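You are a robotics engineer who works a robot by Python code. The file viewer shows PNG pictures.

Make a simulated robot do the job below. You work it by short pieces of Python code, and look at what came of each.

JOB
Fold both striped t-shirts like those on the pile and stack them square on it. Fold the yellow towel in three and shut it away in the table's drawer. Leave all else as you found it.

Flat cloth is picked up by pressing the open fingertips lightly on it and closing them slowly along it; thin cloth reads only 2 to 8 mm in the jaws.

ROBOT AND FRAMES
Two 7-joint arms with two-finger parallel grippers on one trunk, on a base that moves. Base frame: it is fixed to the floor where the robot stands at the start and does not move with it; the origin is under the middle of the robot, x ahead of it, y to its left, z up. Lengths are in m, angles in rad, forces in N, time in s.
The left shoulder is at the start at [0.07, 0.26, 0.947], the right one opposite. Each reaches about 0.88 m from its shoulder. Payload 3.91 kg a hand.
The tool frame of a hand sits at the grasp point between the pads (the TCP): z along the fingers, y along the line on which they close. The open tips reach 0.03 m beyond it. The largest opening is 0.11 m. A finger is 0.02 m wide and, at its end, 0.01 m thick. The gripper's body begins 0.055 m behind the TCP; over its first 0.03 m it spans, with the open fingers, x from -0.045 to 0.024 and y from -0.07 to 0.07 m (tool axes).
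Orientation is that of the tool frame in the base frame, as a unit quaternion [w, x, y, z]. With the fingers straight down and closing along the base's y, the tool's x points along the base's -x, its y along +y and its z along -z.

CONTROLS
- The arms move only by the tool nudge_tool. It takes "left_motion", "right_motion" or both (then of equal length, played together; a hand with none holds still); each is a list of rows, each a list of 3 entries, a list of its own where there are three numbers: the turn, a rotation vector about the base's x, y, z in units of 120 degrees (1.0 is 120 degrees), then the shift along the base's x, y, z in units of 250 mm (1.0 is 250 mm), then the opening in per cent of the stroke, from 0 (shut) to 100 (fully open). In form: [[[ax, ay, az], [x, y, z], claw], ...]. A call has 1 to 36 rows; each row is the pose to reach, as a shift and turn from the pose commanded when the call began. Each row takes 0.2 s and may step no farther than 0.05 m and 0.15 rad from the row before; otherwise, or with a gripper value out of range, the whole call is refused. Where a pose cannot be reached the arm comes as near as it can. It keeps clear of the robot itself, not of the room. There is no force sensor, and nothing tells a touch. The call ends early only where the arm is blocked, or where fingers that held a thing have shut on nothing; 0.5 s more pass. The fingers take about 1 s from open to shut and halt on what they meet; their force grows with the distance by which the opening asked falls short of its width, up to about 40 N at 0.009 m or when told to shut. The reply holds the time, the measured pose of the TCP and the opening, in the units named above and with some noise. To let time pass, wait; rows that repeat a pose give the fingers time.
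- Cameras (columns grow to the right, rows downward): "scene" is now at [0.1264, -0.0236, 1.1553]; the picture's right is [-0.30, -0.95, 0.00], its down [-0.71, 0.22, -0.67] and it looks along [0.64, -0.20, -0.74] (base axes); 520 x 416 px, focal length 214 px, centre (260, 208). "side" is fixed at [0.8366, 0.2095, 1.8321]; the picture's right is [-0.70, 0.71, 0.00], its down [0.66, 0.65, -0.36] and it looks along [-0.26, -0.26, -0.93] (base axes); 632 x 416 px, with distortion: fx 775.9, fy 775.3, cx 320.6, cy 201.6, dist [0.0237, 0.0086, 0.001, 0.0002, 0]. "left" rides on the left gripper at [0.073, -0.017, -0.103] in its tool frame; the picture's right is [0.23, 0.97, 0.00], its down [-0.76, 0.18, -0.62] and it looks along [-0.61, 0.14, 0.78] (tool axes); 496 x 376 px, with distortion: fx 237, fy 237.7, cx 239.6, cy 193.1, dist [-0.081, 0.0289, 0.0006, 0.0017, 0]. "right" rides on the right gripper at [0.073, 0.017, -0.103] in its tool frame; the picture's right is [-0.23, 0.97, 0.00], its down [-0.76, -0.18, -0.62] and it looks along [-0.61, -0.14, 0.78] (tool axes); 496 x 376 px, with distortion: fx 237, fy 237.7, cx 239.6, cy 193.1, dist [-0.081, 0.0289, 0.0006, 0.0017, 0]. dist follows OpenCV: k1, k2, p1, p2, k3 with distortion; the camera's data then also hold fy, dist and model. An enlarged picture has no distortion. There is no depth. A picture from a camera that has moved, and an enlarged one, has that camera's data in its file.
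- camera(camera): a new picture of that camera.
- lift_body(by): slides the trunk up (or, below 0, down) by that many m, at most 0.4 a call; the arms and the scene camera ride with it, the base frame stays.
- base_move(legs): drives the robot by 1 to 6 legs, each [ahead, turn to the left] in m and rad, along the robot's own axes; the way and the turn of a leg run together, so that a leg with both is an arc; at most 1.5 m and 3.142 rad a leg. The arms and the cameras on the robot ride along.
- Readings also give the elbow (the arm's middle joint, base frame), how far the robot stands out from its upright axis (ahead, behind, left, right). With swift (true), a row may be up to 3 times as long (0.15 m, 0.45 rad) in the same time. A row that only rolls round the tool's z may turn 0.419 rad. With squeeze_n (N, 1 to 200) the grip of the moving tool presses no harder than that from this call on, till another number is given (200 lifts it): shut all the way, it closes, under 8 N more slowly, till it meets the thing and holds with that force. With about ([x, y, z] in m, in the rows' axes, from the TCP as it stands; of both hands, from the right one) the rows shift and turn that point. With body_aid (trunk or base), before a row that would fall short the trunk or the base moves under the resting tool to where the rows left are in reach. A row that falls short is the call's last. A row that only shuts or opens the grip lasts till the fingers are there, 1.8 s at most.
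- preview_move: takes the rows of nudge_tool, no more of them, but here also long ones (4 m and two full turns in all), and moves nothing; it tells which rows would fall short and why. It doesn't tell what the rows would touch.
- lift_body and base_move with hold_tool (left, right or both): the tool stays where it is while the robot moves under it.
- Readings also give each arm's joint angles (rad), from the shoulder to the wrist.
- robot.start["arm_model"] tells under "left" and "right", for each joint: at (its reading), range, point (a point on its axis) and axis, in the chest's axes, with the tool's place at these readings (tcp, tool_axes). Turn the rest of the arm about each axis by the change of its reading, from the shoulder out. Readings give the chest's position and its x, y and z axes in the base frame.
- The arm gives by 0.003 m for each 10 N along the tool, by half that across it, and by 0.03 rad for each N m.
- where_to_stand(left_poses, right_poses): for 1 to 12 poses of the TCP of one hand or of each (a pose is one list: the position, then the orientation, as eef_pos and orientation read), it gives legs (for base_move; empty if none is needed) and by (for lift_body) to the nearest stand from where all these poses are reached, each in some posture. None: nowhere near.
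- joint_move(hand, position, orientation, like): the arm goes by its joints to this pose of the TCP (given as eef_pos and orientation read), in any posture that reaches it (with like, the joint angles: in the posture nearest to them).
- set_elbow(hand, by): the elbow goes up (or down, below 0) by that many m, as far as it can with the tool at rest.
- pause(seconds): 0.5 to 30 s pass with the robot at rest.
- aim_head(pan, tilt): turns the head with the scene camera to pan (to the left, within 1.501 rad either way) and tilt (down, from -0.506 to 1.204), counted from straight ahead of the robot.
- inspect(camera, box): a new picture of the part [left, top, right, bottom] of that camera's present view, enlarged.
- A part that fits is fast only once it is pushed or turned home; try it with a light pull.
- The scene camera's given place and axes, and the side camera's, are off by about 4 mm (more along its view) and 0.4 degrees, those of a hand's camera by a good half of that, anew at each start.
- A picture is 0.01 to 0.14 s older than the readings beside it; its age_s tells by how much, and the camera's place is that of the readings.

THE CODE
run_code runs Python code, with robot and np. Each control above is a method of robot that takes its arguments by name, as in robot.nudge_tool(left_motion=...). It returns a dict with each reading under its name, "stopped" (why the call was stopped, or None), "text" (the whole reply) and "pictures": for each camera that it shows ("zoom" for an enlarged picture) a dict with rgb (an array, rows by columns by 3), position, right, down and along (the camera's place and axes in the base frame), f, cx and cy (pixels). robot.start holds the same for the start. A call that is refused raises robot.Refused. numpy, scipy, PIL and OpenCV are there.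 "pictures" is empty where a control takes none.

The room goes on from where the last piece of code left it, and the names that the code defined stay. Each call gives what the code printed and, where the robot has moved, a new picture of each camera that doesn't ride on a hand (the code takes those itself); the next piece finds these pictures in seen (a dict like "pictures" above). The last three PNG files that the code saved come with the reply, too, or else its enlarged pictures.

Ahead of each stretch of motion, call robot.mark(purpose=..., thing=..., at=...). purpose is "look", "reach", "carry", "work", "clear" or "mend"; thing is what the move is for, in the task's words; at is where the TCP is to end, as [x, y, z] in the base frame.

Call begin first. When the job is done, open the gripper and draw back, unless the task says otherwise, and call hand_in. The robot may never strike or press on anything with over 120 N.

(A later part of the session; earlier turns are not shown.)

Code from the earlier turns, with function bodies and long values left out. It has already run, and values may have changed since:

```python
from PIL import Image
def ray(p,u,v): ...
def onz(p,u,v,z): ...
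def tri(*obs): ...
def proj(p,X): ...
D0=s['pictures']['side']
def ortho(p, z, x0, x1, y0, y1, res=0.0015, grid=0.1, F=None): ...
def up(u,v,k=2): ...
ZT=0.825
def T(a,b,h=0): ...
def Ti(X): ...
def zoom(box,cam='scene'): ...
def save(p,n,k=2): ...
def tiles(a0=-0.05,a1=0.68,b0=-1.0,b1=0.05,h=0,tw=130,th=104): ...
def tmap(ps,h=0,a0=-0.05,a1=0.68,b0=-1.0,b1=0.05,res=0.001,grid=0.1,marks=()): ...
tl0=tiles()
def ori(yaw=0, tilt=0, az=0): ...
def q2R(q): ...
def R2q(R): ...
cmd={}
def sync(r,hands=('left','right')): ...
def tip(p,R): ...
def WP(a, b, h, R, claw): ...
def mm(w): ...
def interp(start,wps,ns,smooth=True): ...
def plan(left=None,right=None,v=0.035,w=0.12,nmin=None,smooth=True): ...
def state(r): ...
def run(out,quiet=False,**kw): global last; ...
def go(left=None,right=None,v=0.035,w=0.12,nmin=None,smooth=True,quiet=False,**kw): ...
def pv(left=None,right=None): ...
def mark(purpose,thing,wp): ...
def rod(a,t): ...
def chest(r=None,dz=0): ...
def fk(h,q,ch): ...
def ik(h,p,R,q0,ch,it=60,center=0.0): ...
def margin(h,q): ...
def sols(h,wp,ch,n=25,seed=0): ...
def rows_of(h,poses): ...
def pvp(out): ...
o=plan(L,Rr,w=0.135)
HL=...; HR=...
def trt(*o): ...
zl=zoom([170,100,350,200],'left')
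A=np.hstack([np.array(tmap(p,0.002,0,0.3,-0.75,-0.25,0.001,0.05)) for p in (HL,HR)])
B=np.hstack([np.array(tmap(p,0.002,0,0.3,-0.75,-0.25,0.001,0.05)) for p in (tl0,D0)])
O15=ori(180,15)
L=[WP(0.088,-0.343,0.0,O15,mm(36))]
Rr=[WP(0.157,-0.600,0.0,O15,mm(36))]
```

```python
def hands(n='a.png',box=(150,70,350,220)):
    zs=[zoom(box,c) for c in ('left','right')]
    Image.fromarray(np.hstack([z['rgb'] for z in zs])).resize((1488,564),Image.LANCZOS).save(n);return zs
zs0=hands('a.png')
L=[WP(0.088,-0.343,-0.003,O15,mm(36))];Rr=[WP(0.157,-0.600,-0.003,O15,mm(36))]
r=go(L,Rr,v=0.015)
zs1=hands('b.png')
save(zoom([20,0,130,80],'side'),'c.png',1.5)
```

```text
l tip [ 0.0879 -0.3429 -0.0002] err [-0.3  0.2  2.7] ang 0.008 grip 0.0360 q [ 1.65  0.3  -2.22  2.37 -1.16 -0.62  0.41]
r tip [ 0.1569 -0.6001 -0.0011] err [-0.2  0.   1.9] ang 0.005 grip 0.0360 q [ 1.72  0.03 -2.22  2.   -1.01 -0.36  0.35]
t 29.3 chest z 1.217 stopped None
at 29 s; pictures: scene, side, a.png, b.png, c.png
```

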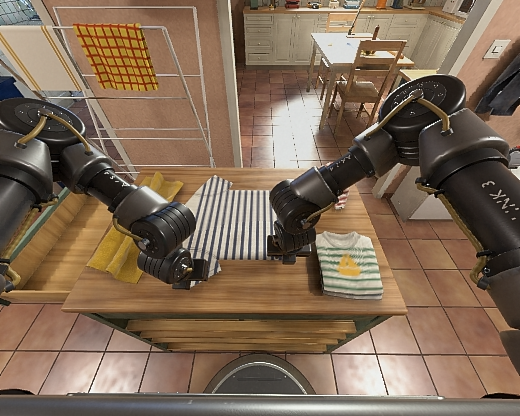

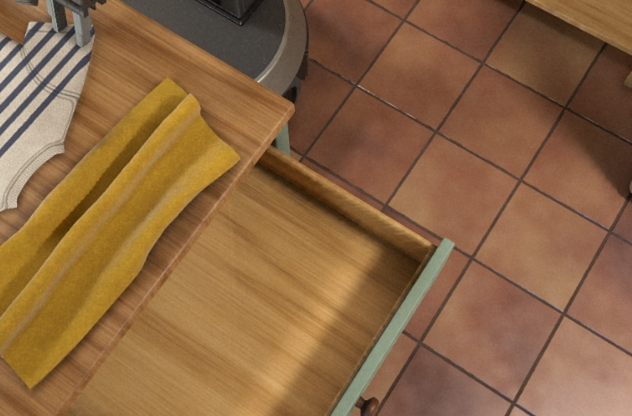

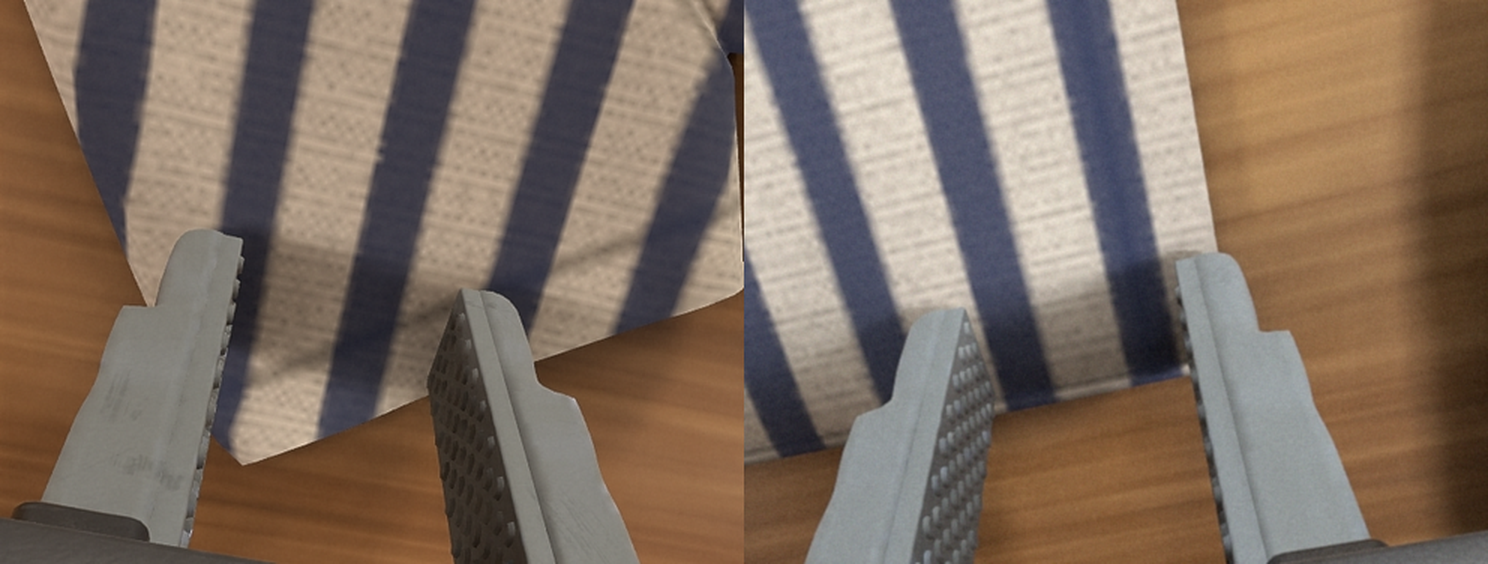

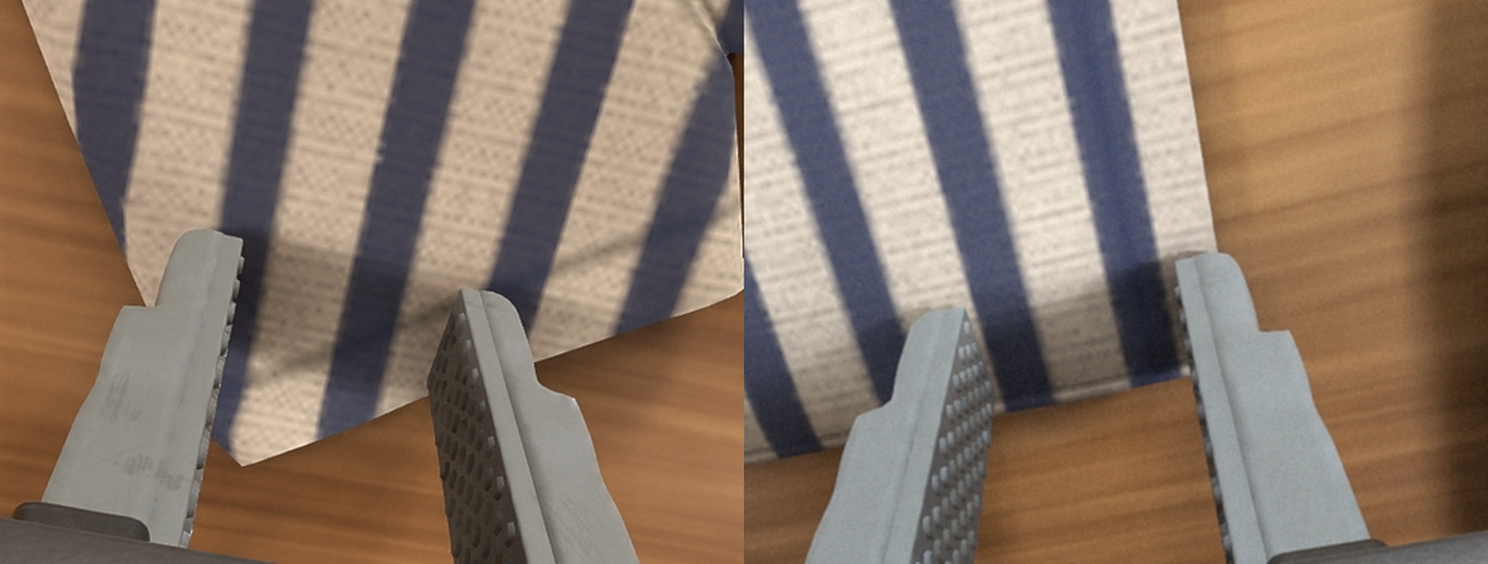

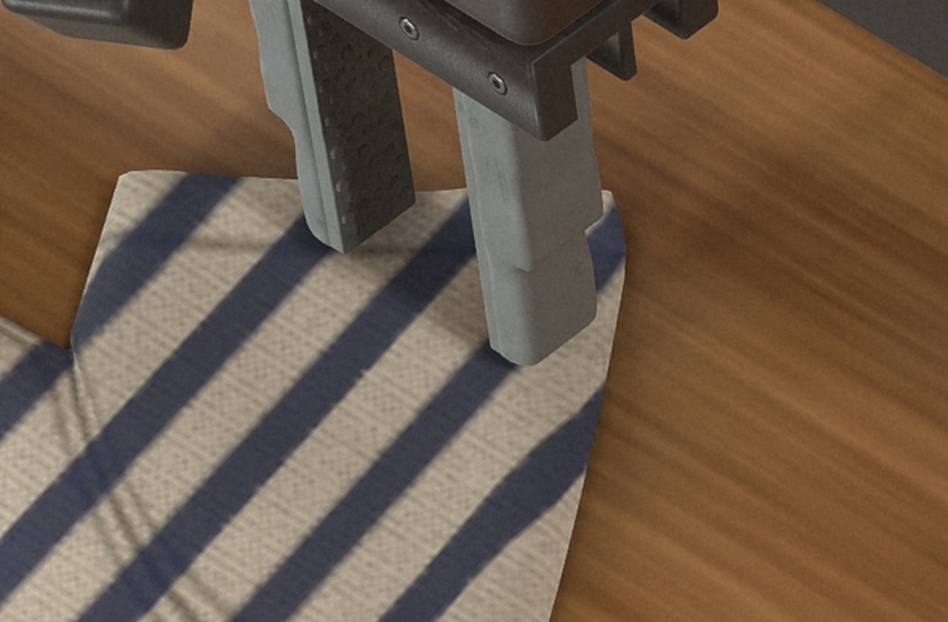

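```python
L=[WP(0.088,-0.355,-0.002,O15,0)];Rr=[WP(0.157,-0.588,-0.0025,O15,0)]
L.append(L[-1]);Rr.append(Rr[-1])
r=go(L,Rr,nmin=[9,2],smooth=False)
zs0=hands('a.png')
```

```text
l tip [ 0.0874 -0.3542 -0.0001] err [-0.8  0.9  1.8] ang 0.006 grip 0.0034 q [ 1.65  0.26 -2.22  2.36 -1.17 -0.61  0.46]
r tip [ 0.1565 -0.5886 -0.0009] err [-0.3 -0.6  1.6] ang 0.007 grip 0.0044 q [ 1.72  0.   -2.2   1.98 -1.02 -0.34  0.35]
t 31.6 chest z 1.216 stopped None
at 32 s; pictures: scene, side, a.png
```

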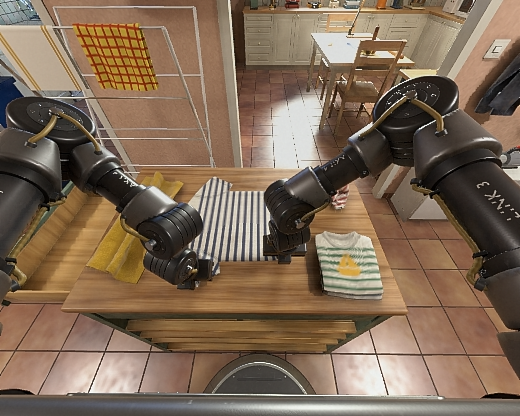

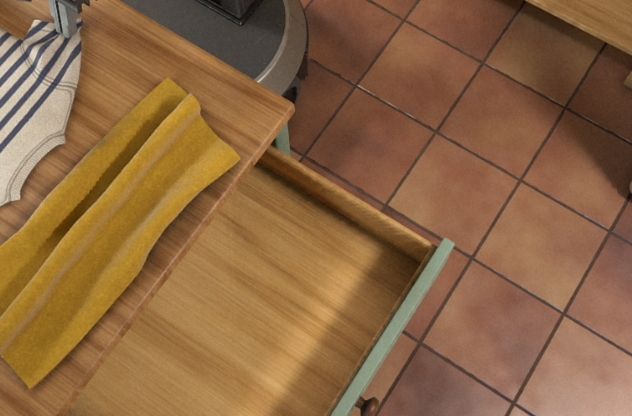

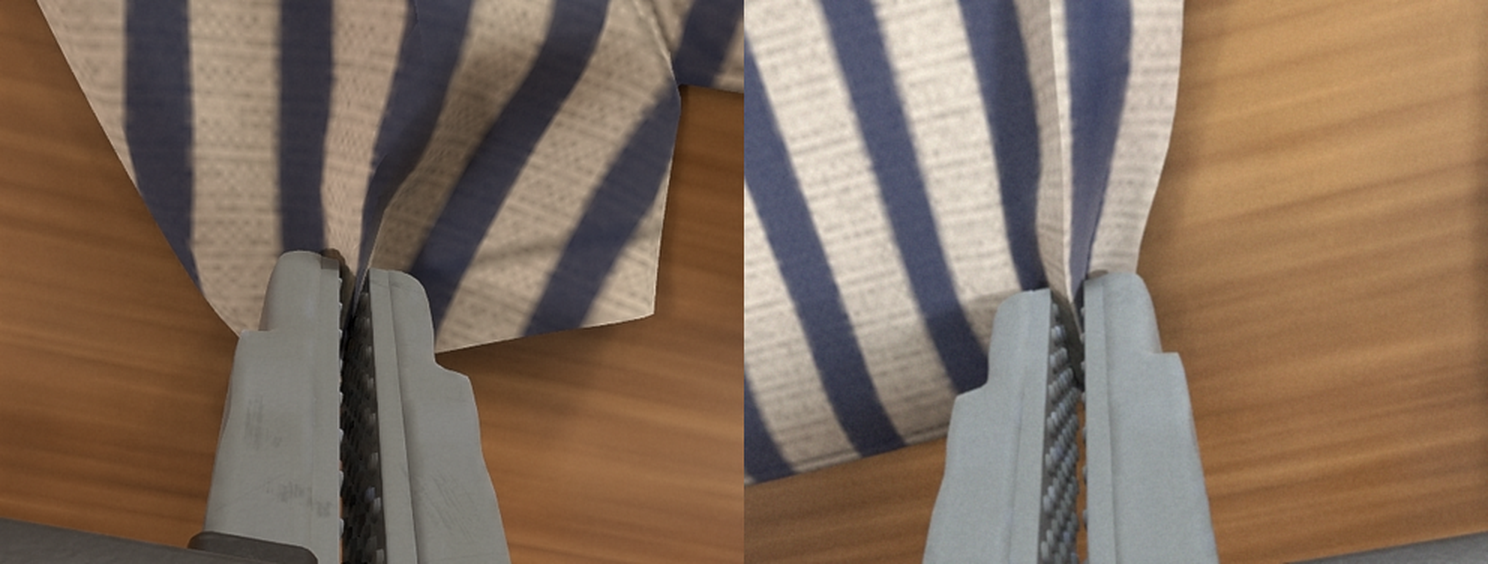

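```python
def arc(a0,af,b0,b1,h1,t0,t1,k=0.85,n=6,yaw=180,claw=0,h0=0.0):
    out=[]
    for i in range(1,n+1):
        f=i/n;th=np.pi*f;c=(a0+af)/2;rr=(af-a0)/2
        out.append(WP(c-rr*np.cos(th),b0+(b1-b0)*f,k*abs(rr)*np.sin(th)+h0+(h1-h0)*min(1,f*1.5),ori(yaw,t0+(t1-t0)*f),claw))
    return out
L=arc(0.088,0.330,-0.355,-0.352,0.016,15,-5);Rr=arc(0.157,0.264,-0.588,-0.590,0.014,15,-20)
o=plan(L,Rr,v=0.025)
if pvp(o):
    mark('work','fold the near side of the flat striped t-shirt',L[-1])
    r=run(o)
    zs0=hands('a.png',(60,0,440,280))
    tmap(tiles(0.0,0.6,-0.7,-0.15),0,0,0.6,-0.7,-0.15,0.0007,0.05).save('b.png')
```

```text
l tip [ 0.3299 -0.3525  0.0159] err [-0.3 -0.5 -0.1] ang 0.008 grip 0.0034 q [ 1.65  0.1  -2.22  0.98 -1.1   0.47 -0.64]
r tip [ 0.2639 -0.59    0.0138] err [-0.1 -0.  -0.2] ang 0.003 grip 0.0041 q [ 1.63 -0.19 -2.45  0.84 -1.05  0.93 -0.46]
t 35.7 chest z 1.216 stopped None
at 36 s; pictures: scene, side, a.png, b.png
```

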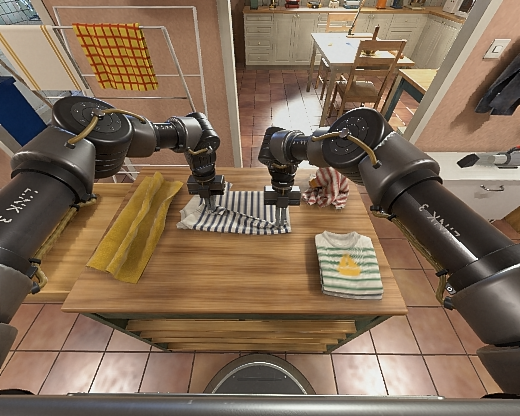

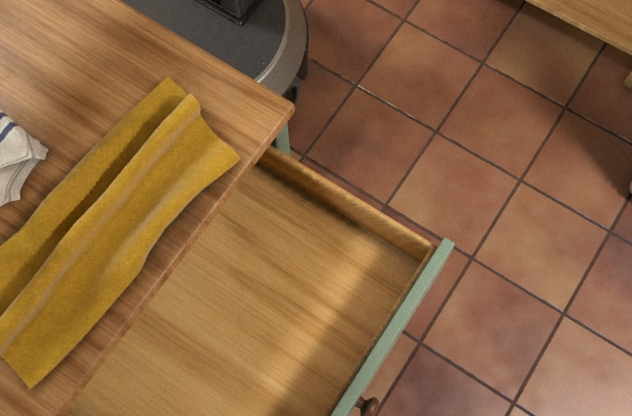

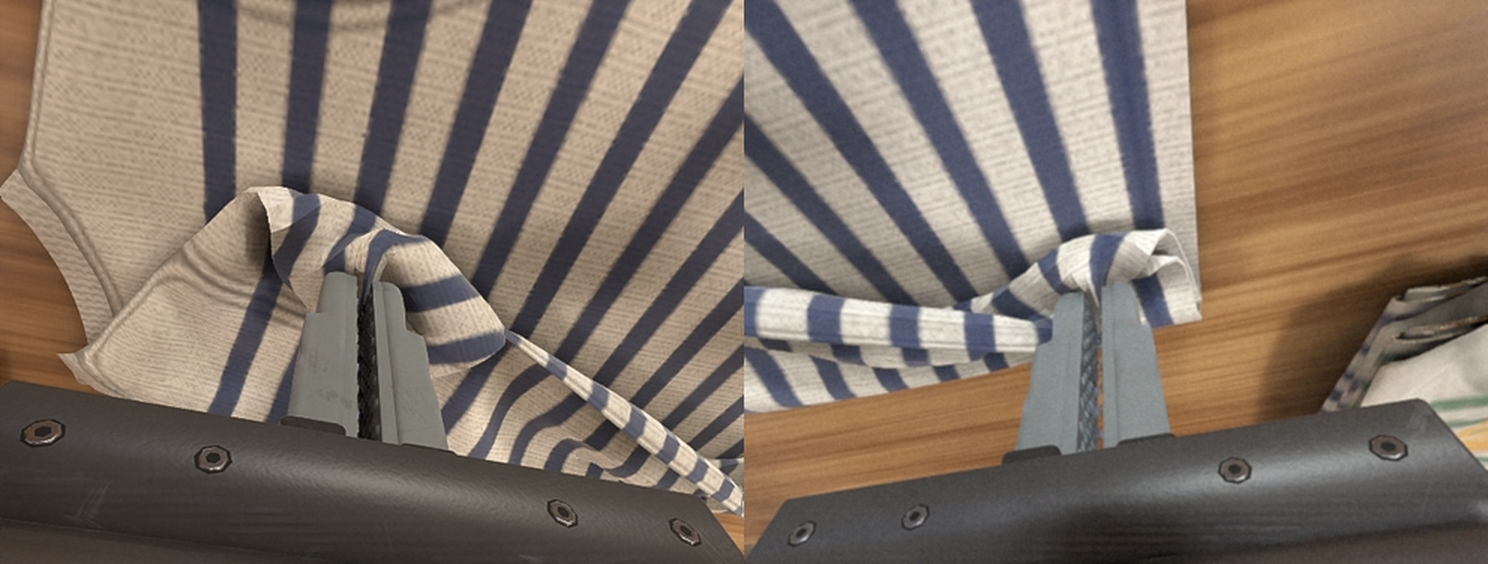

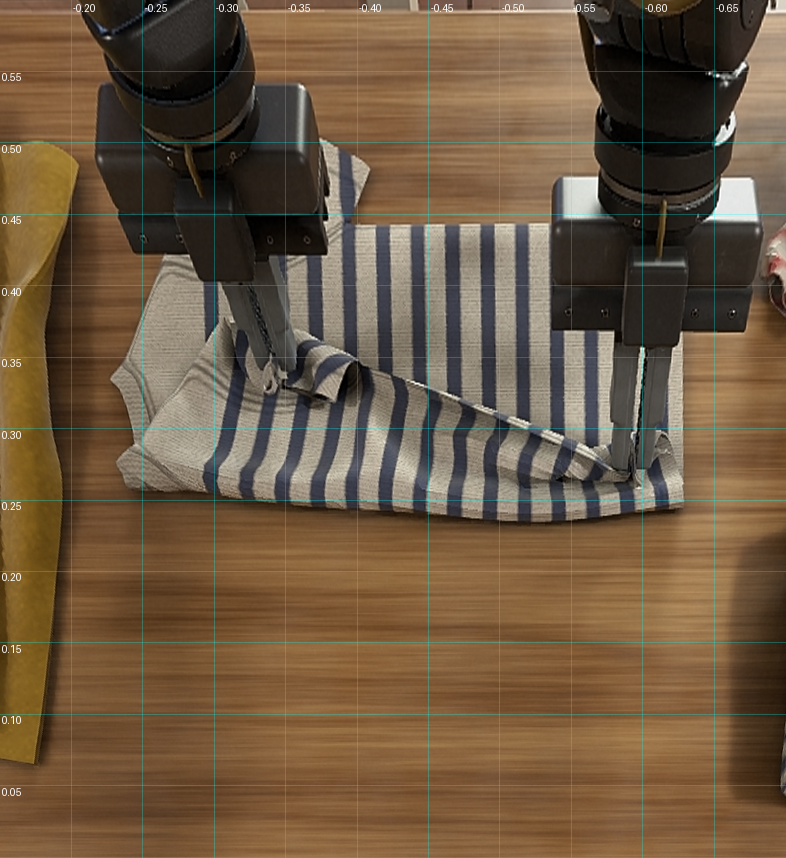

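```python
L=[WP(0.285,-0.353,0.085,ori(180,-10),0),WP(0.205,-0.355,0.105,ori(180,-15),0)]
Rr=[WP(0.24,-0.589,0.04,ori(180,-24),0),WP(0.198,-0.588,0.042,ori(180,-30),0)]
o=plan(L,Rr,v=0.025)
if pvp(o):
    mark('mend','fold line of the flat striped t-shirt',L[-1])
    r=run(o)
    zs0=hands('a.png',(60,0,440,280))
    tmap(tiles(0.0,0.6,-0.7,-0.15),0,0,0.6,-0.7,-0.15,0.0007,0.05).save('b.png')
```

```text
l tip [ 0.2051 -0.3548  0.1055] err [0.  0.2 0.5] ang 0.003 grip 0.0034 q [ 1.85  0.29 -2.08  1.58 -1.23  0.51 -0.34]
r tip [ 0.1986 -0.588   0.0429] err [0.5 0.  0.9] ang 0.002 grip 0.0041 q [ 1.68 -0.12 -2.29  1.04 -1.2   0.93 -0.45]
t 38.0 chest z 1.216 stopped None
at 38 s; pictures: scene, side, a.png, b.png
```

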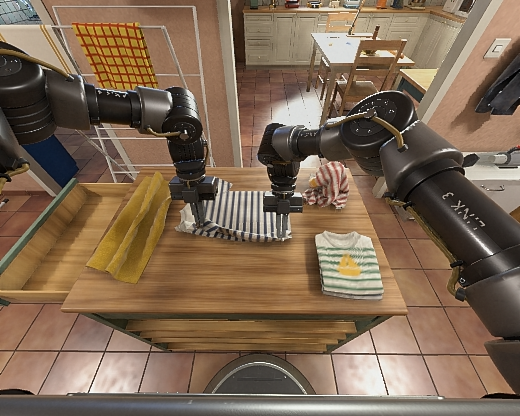

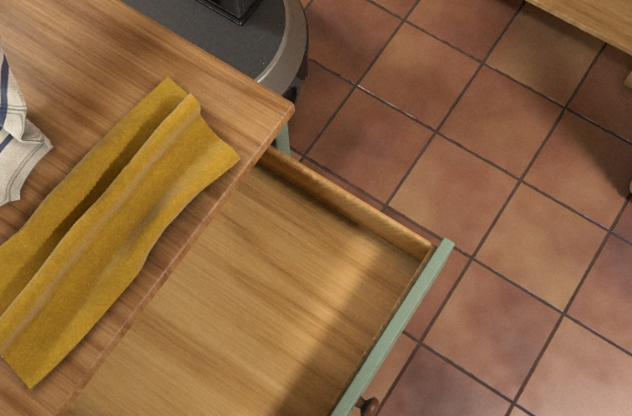

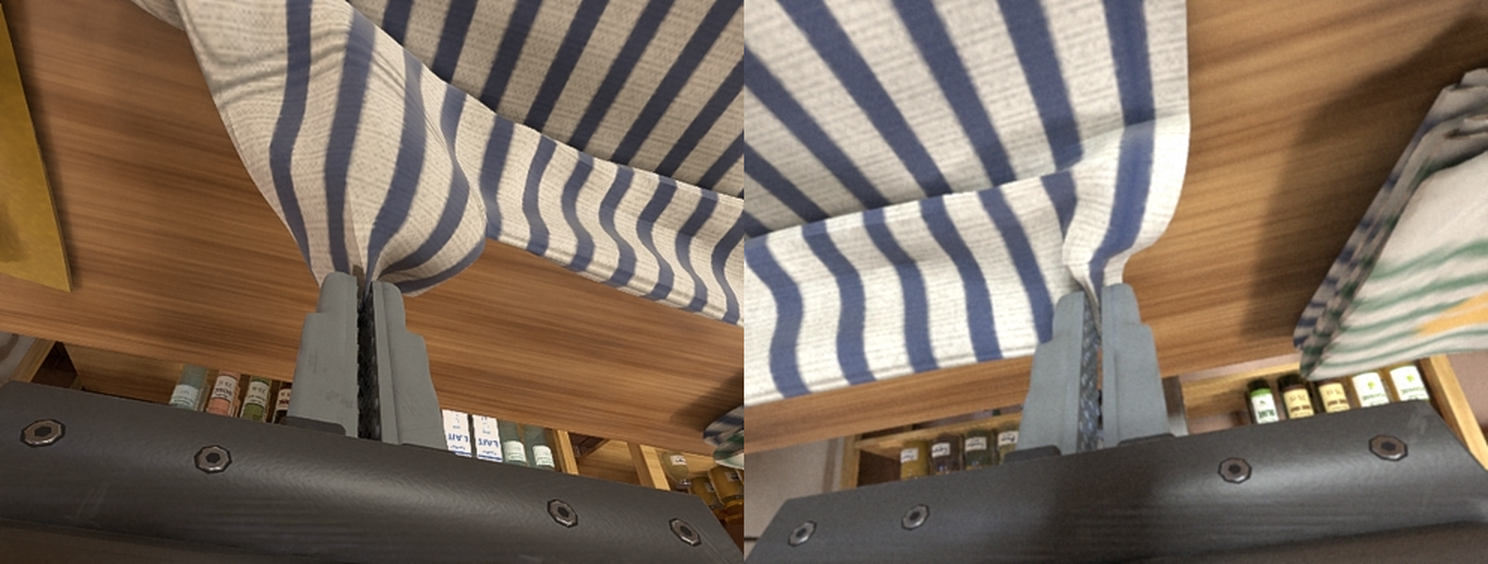

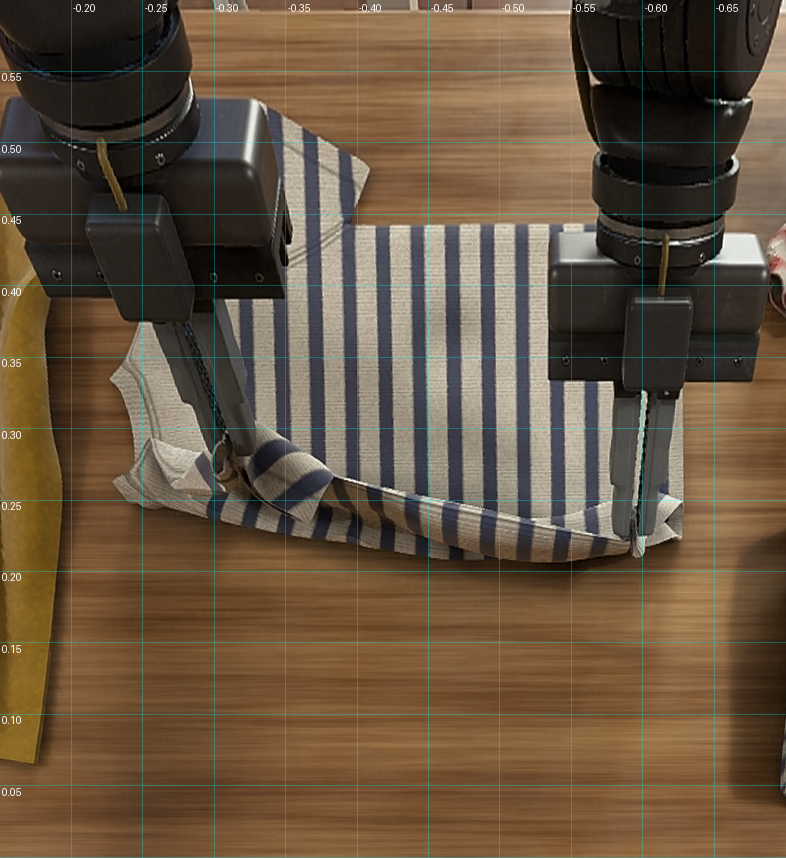

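```python
L=[WP(0.12,-0.352,0.075,ori(180,-18),0),WP(0.06,-0.350,0.035,ori(180,-20),0),WP(-0.038,-0.350,0.03,ori(180,-20),0)]
Rr=[WP(0.165,-0.590,0.028,ori(180,-22),0),WP(0.125,-0.592,0.02,ori(180,-15),0),WP(0.028,-0.592,0.018,ori(180,-15),0)]
o=plan(L,Rr,v=[0.03,0.025,0.02])
if pvp(o):
    mark('carry','flat striped t-shirt, closer to the robot',L[-1])
    r=run(o)
    zs0=hands('a.png',(60,0,440,280))
    tmap(tiles(-0.05,0.55,-0.7,-0.15),0,-0.05,0.55,-0.7,-0.15,0.0007,0.05).save('b.png')
```

```text
l tip [-0.0386 -0.3499  0.0301] err [-0.6 -0.   0.1] ang 0.005 grip 0.0034 q [ 1.62  0.4  -2.04  2.39 -1.11  0.04  0.33]
r tip [ 0.0274 -0.5919  0.0185] err [-0.5  0.1  0.4] ang 0.006 grip 0.0041 q [ 1.6   0.13 -1.96  2.06 -1.12  0.1   0.33]
t 40.9 chest z 1.217 stopped None
at 41 s; pictures: scene, side, a.png, b.png
```

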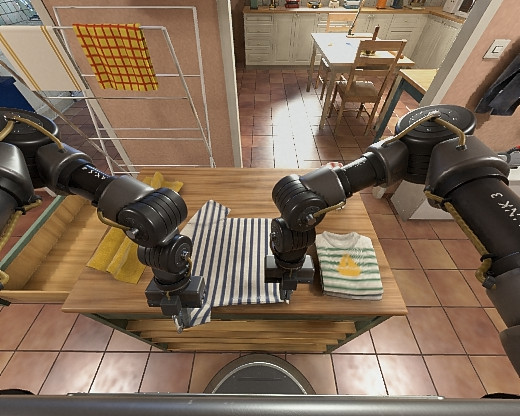

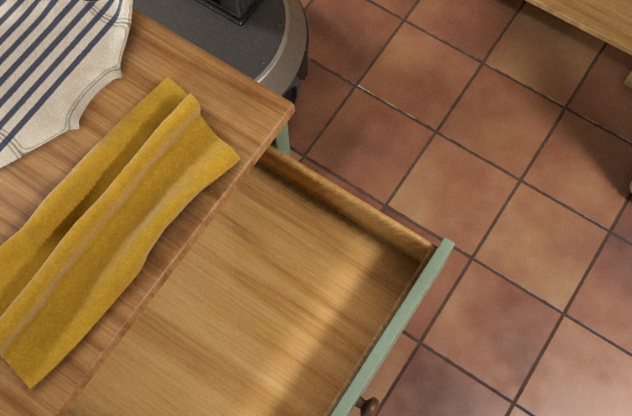

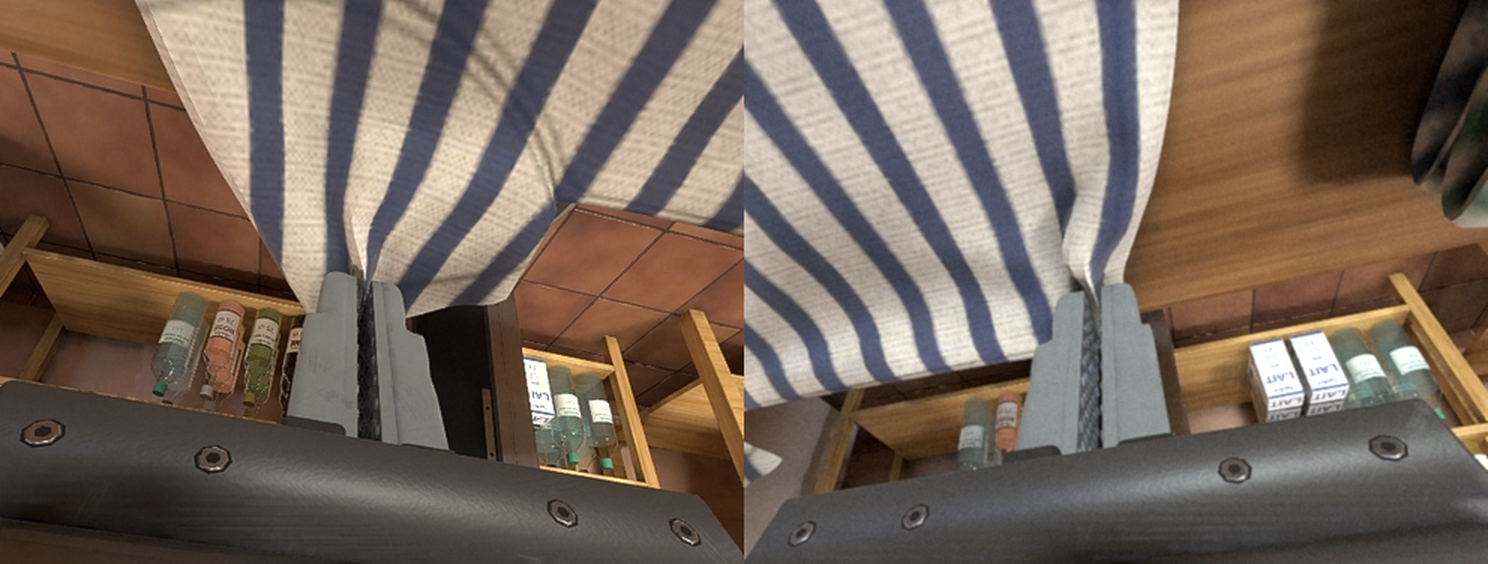

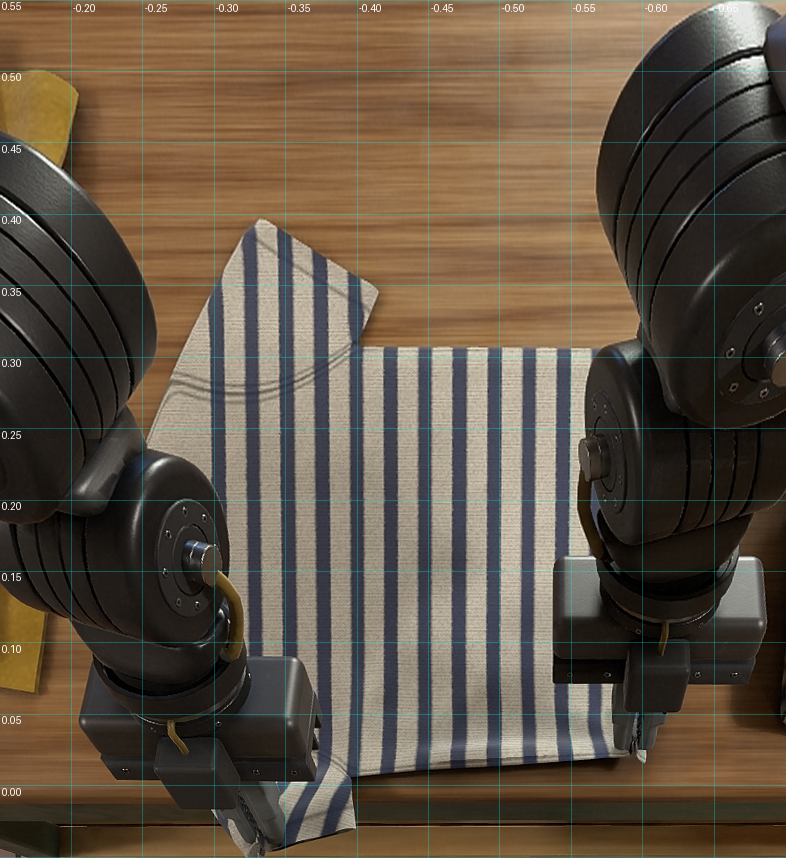

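```python
L=[WP(0.0,-0.351,0.082,ori(180,-27),0),WP(0.06,-0.352,0.098,ori(180,-35),0),WP(0.108,-0.353,0.07,ori(180,-42),0),WP(0.130,-0.353,0.03,ori(180,-46),0)]
Rr=[WP(0.04,-0.591,0.034,ori(180,-24),0),WP(0.06,-0.590,0.042,ori(180,-34),0),WP(0.075,-0.589,0.036,ori(180,-42),0),WP(0.083,-0.589,0.026,ori(180,-46),0)]
o=plan(L,Rr,v=0.025)
if pvp(o):
    mark('work','fold the near side of the flat striped t-shirt',L[-1])
    r=run(o)
    zs0=hands('a.png',(60,0,440,280))
    tmap(tiles(-0.05,0.45,-0.7,-0.15),0,-0.05,0.45,-0.7,-0.15,0.0006,0.05).save('b.png')
    save(zoom([0,0,180,140],'side'),'c.png',1.5)
```

```text
l tip [ 0.1301 -0.353   0.0304] err [0.  0.1 0.5] ang 0.006 grip 0.0034 q [ 1.64  0.07 -2.4   1.22 -1.26  1.04 -0.64]
r tip [ 0.0832 -0.589   0.0261] err [ 0.2 -0.   0.1] ang 0.002 grip 0.0041 q [ 1.58 -0.02 -2.17  1.32 -1.2   0.93 -0.3 ]
t 43.9 chest z 1.216 stopped None
at 44 s; pictures: scene, side, a.png, b.png, c.png
```

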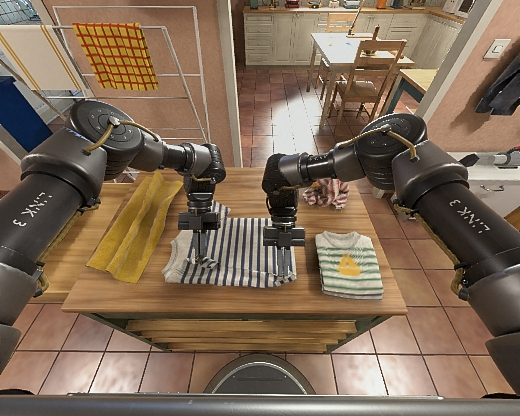

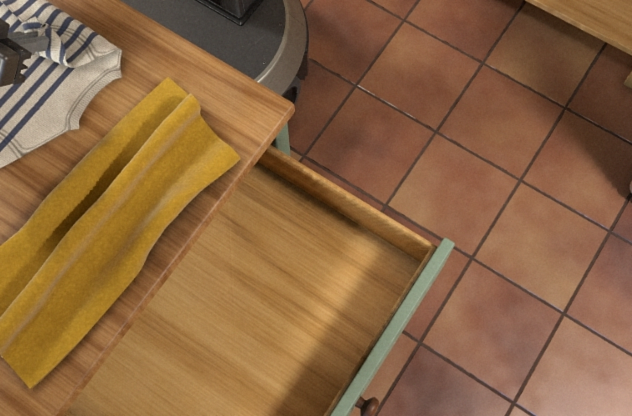

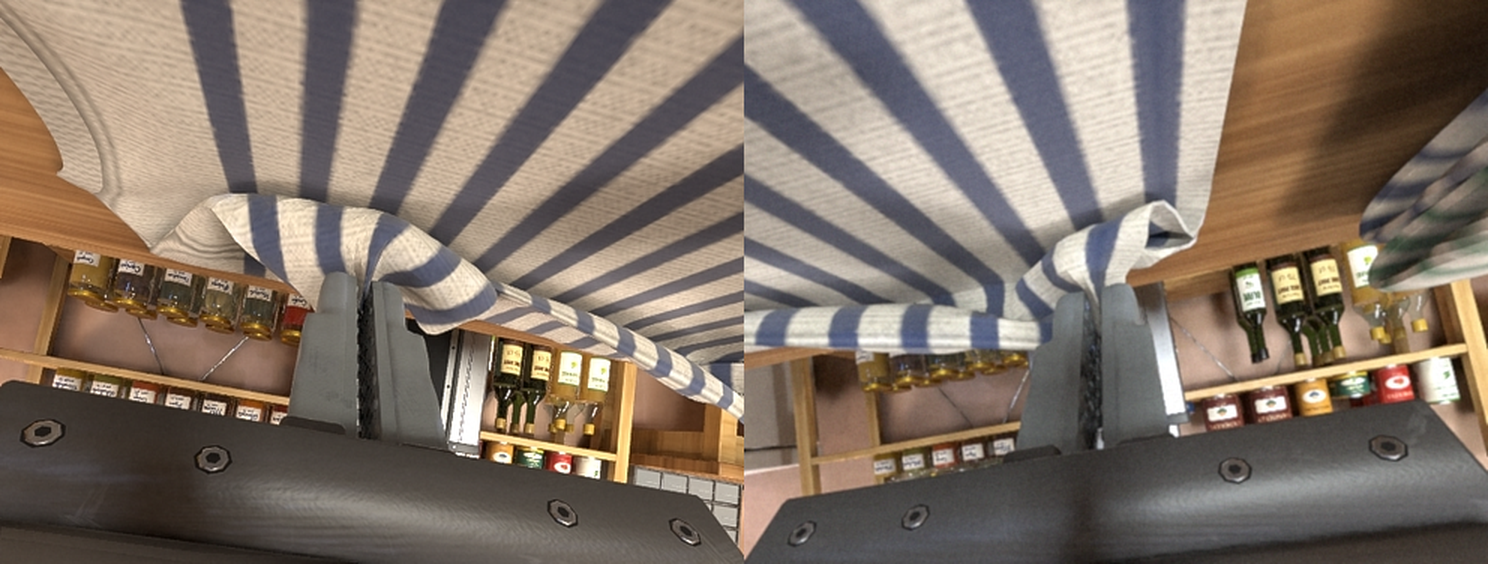

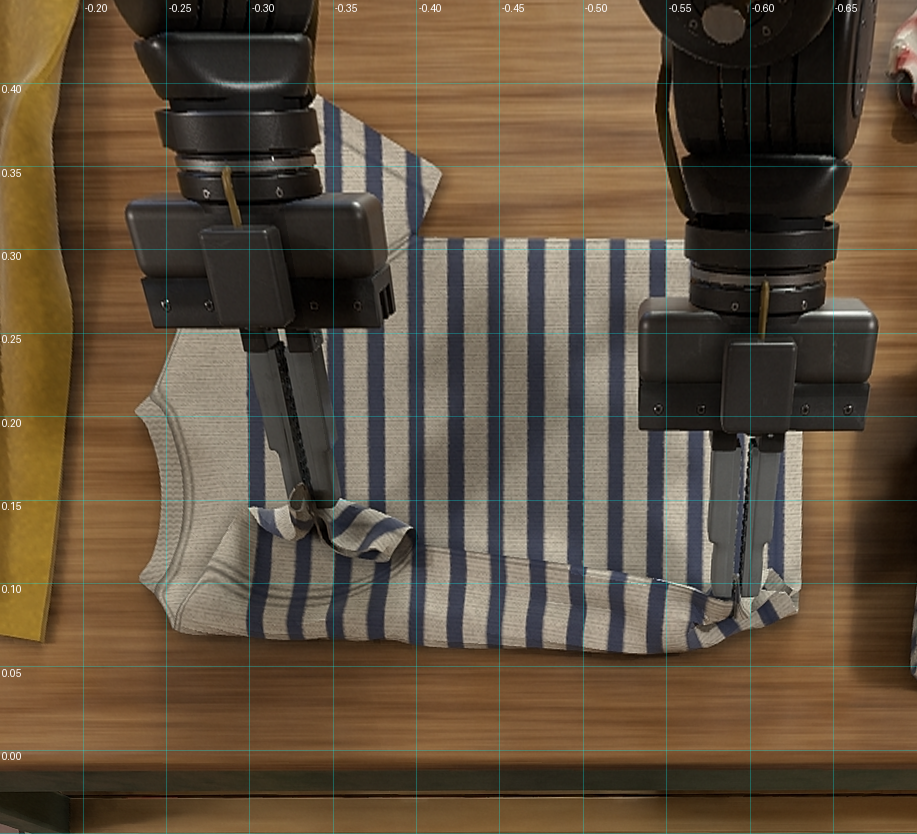

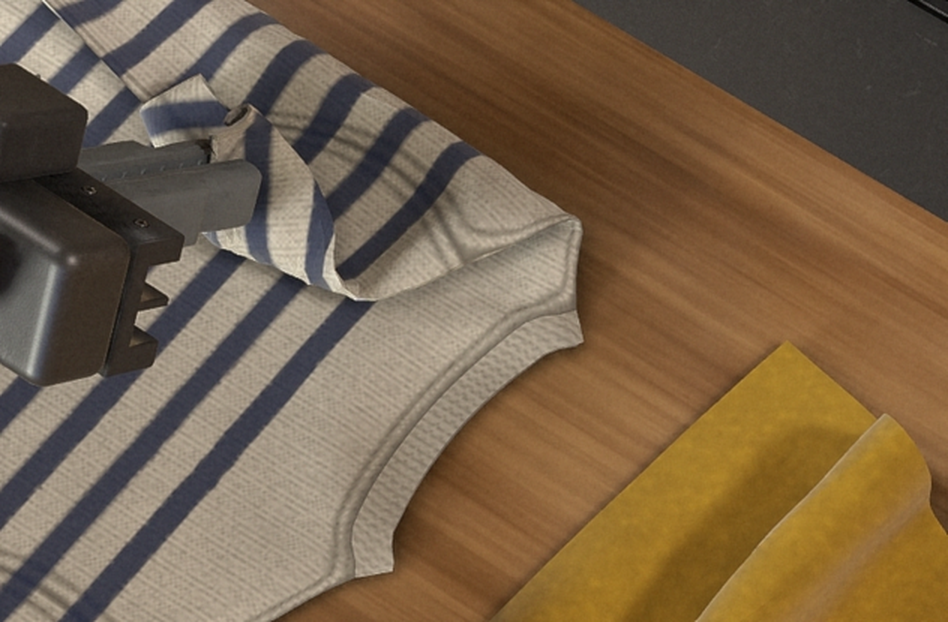

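```python
L=[WP(0.136,-0.352,0.026,ori(180,-45),mm(20)),WP(0.16,-0.35,0.016,ori(180,-42),mm(26)),WP(0.215,-0.348,0.016,ori(180,-32),mm(30)),WP(0.27,-0.345,0.08,ori(180,-15),mm(36))]
Rr=[WP(0.088,-0.590,0.023,ori(180,-45),mm(20)),WP(0.108,-0.592,0.016,ori(180,-42),mm(26)),WP(0.15,-0.594,0.016,ori(180,-32),mm(30)),WP(0.21,-0.596,0.08,ori(180,-15),mm(36))]
o=plan(L,Rr,v=0.025,nmin=[3,2,3,3])
if pvp(o):
    mark('clear','near side of the flat striped t-shirt',L[-1])
    r=run(o)
    zs0=hands('a.png',(60,0,440,280))
    tmap(tiles(-0.05,0.45,-0.7,-0.15),0,-0.05,0.45,-0.7,-0.15,0.0006,0.05).save('b.png')
    save(zoom([0,0,180,140],'side'),'c.png',1.5)
```

```text
l tip [ 0.2697 -0.3447  0.0799] err [-0.5  0.2 -0.1] ang 0.005 grip 0.0343 q [ 1.81  0.15 -2.28  1.22 -1.15  0.67 -0.55]
r tip [ 0.21   -0.5962  0.0804] err [ 0.2 -0.   0.3] ang 0.007 grip 0.0343 q [ 1.8   0.05 -2.1   1.41 -1.15  0.56 -0.22]
t 46.9 chest z 1.216 stopped None
at 47 s; pictures: scene, side, a.png, b.png, c.png
```

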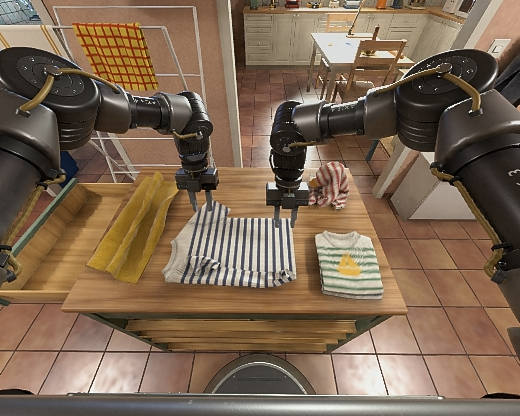

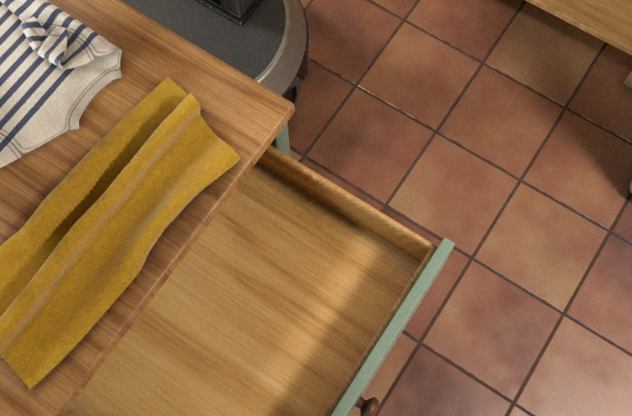

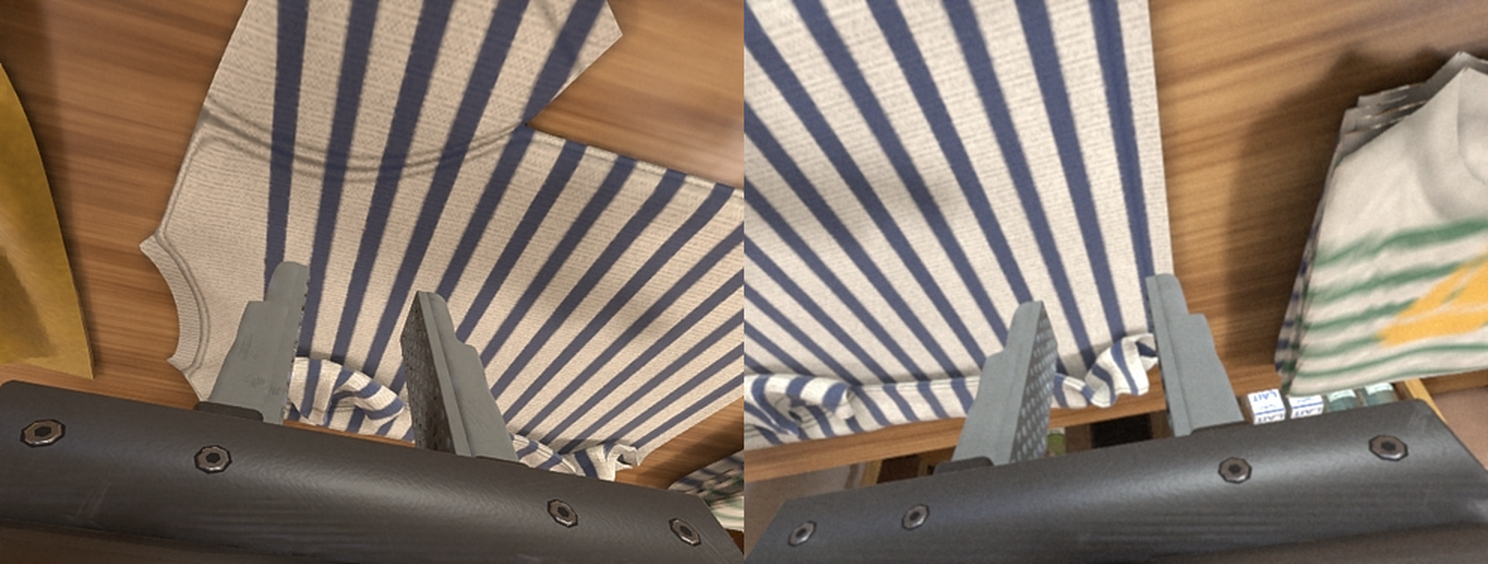

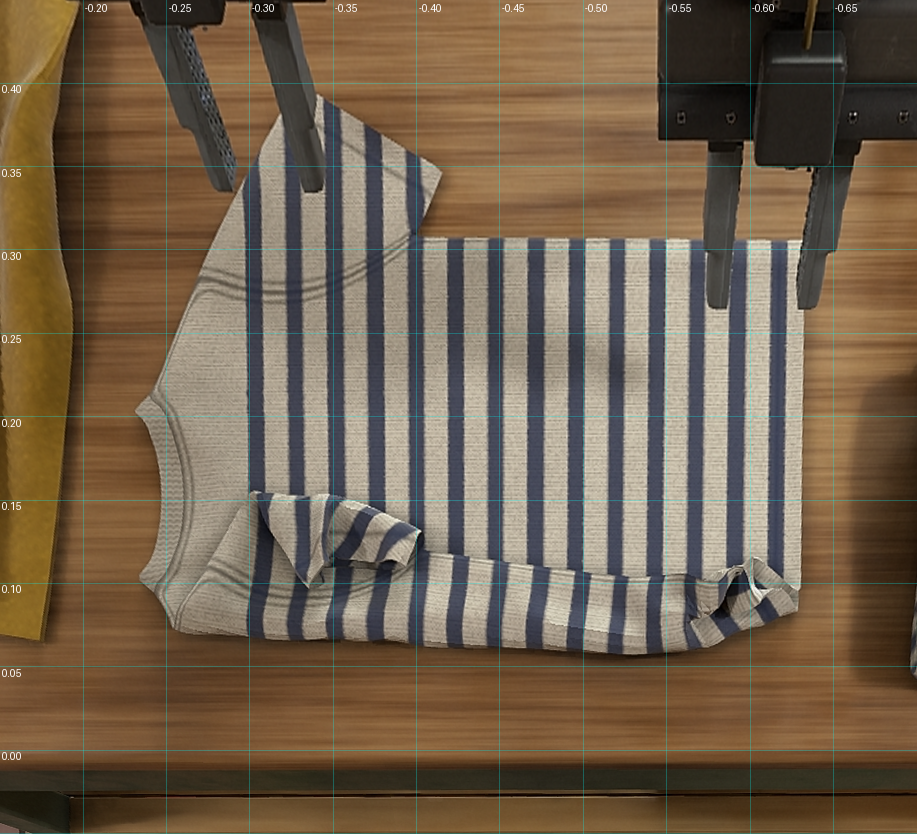

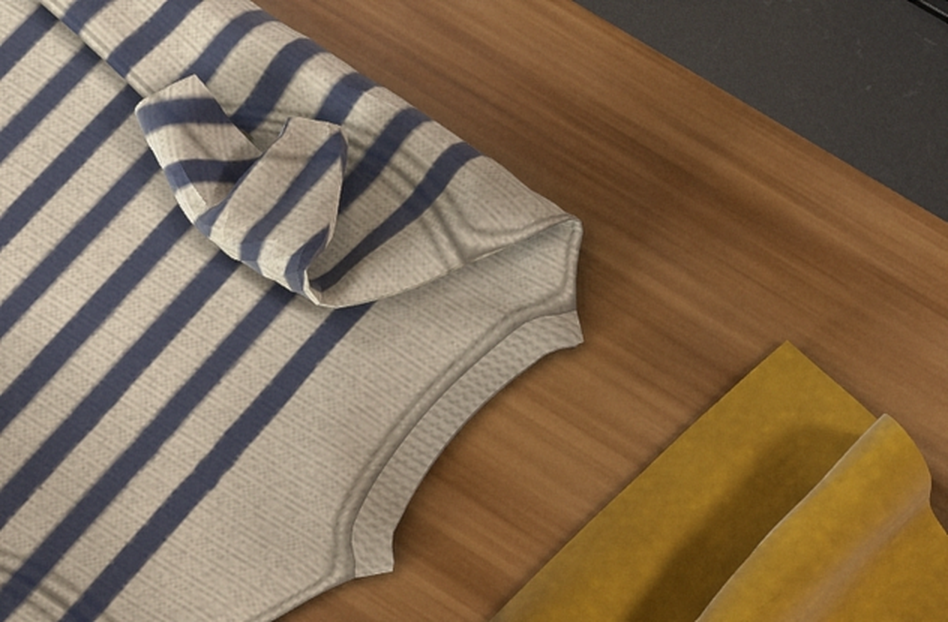

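```python
save(zoom([180,235,245,290]),'a.png')
save(zoom([250,250,310,298]),'b.png')
z1=zoom([180,140,300,240],'left');z2=zoom([190,140,320,240],'right')
Image.fromarray(np.hstack([z1['rgb'],z2['rgb']])).resize((1488,564),Image.LANCZOS).save('c.png')
```

```text
at 47 s; pictures: a.png, b.png, c.png
```

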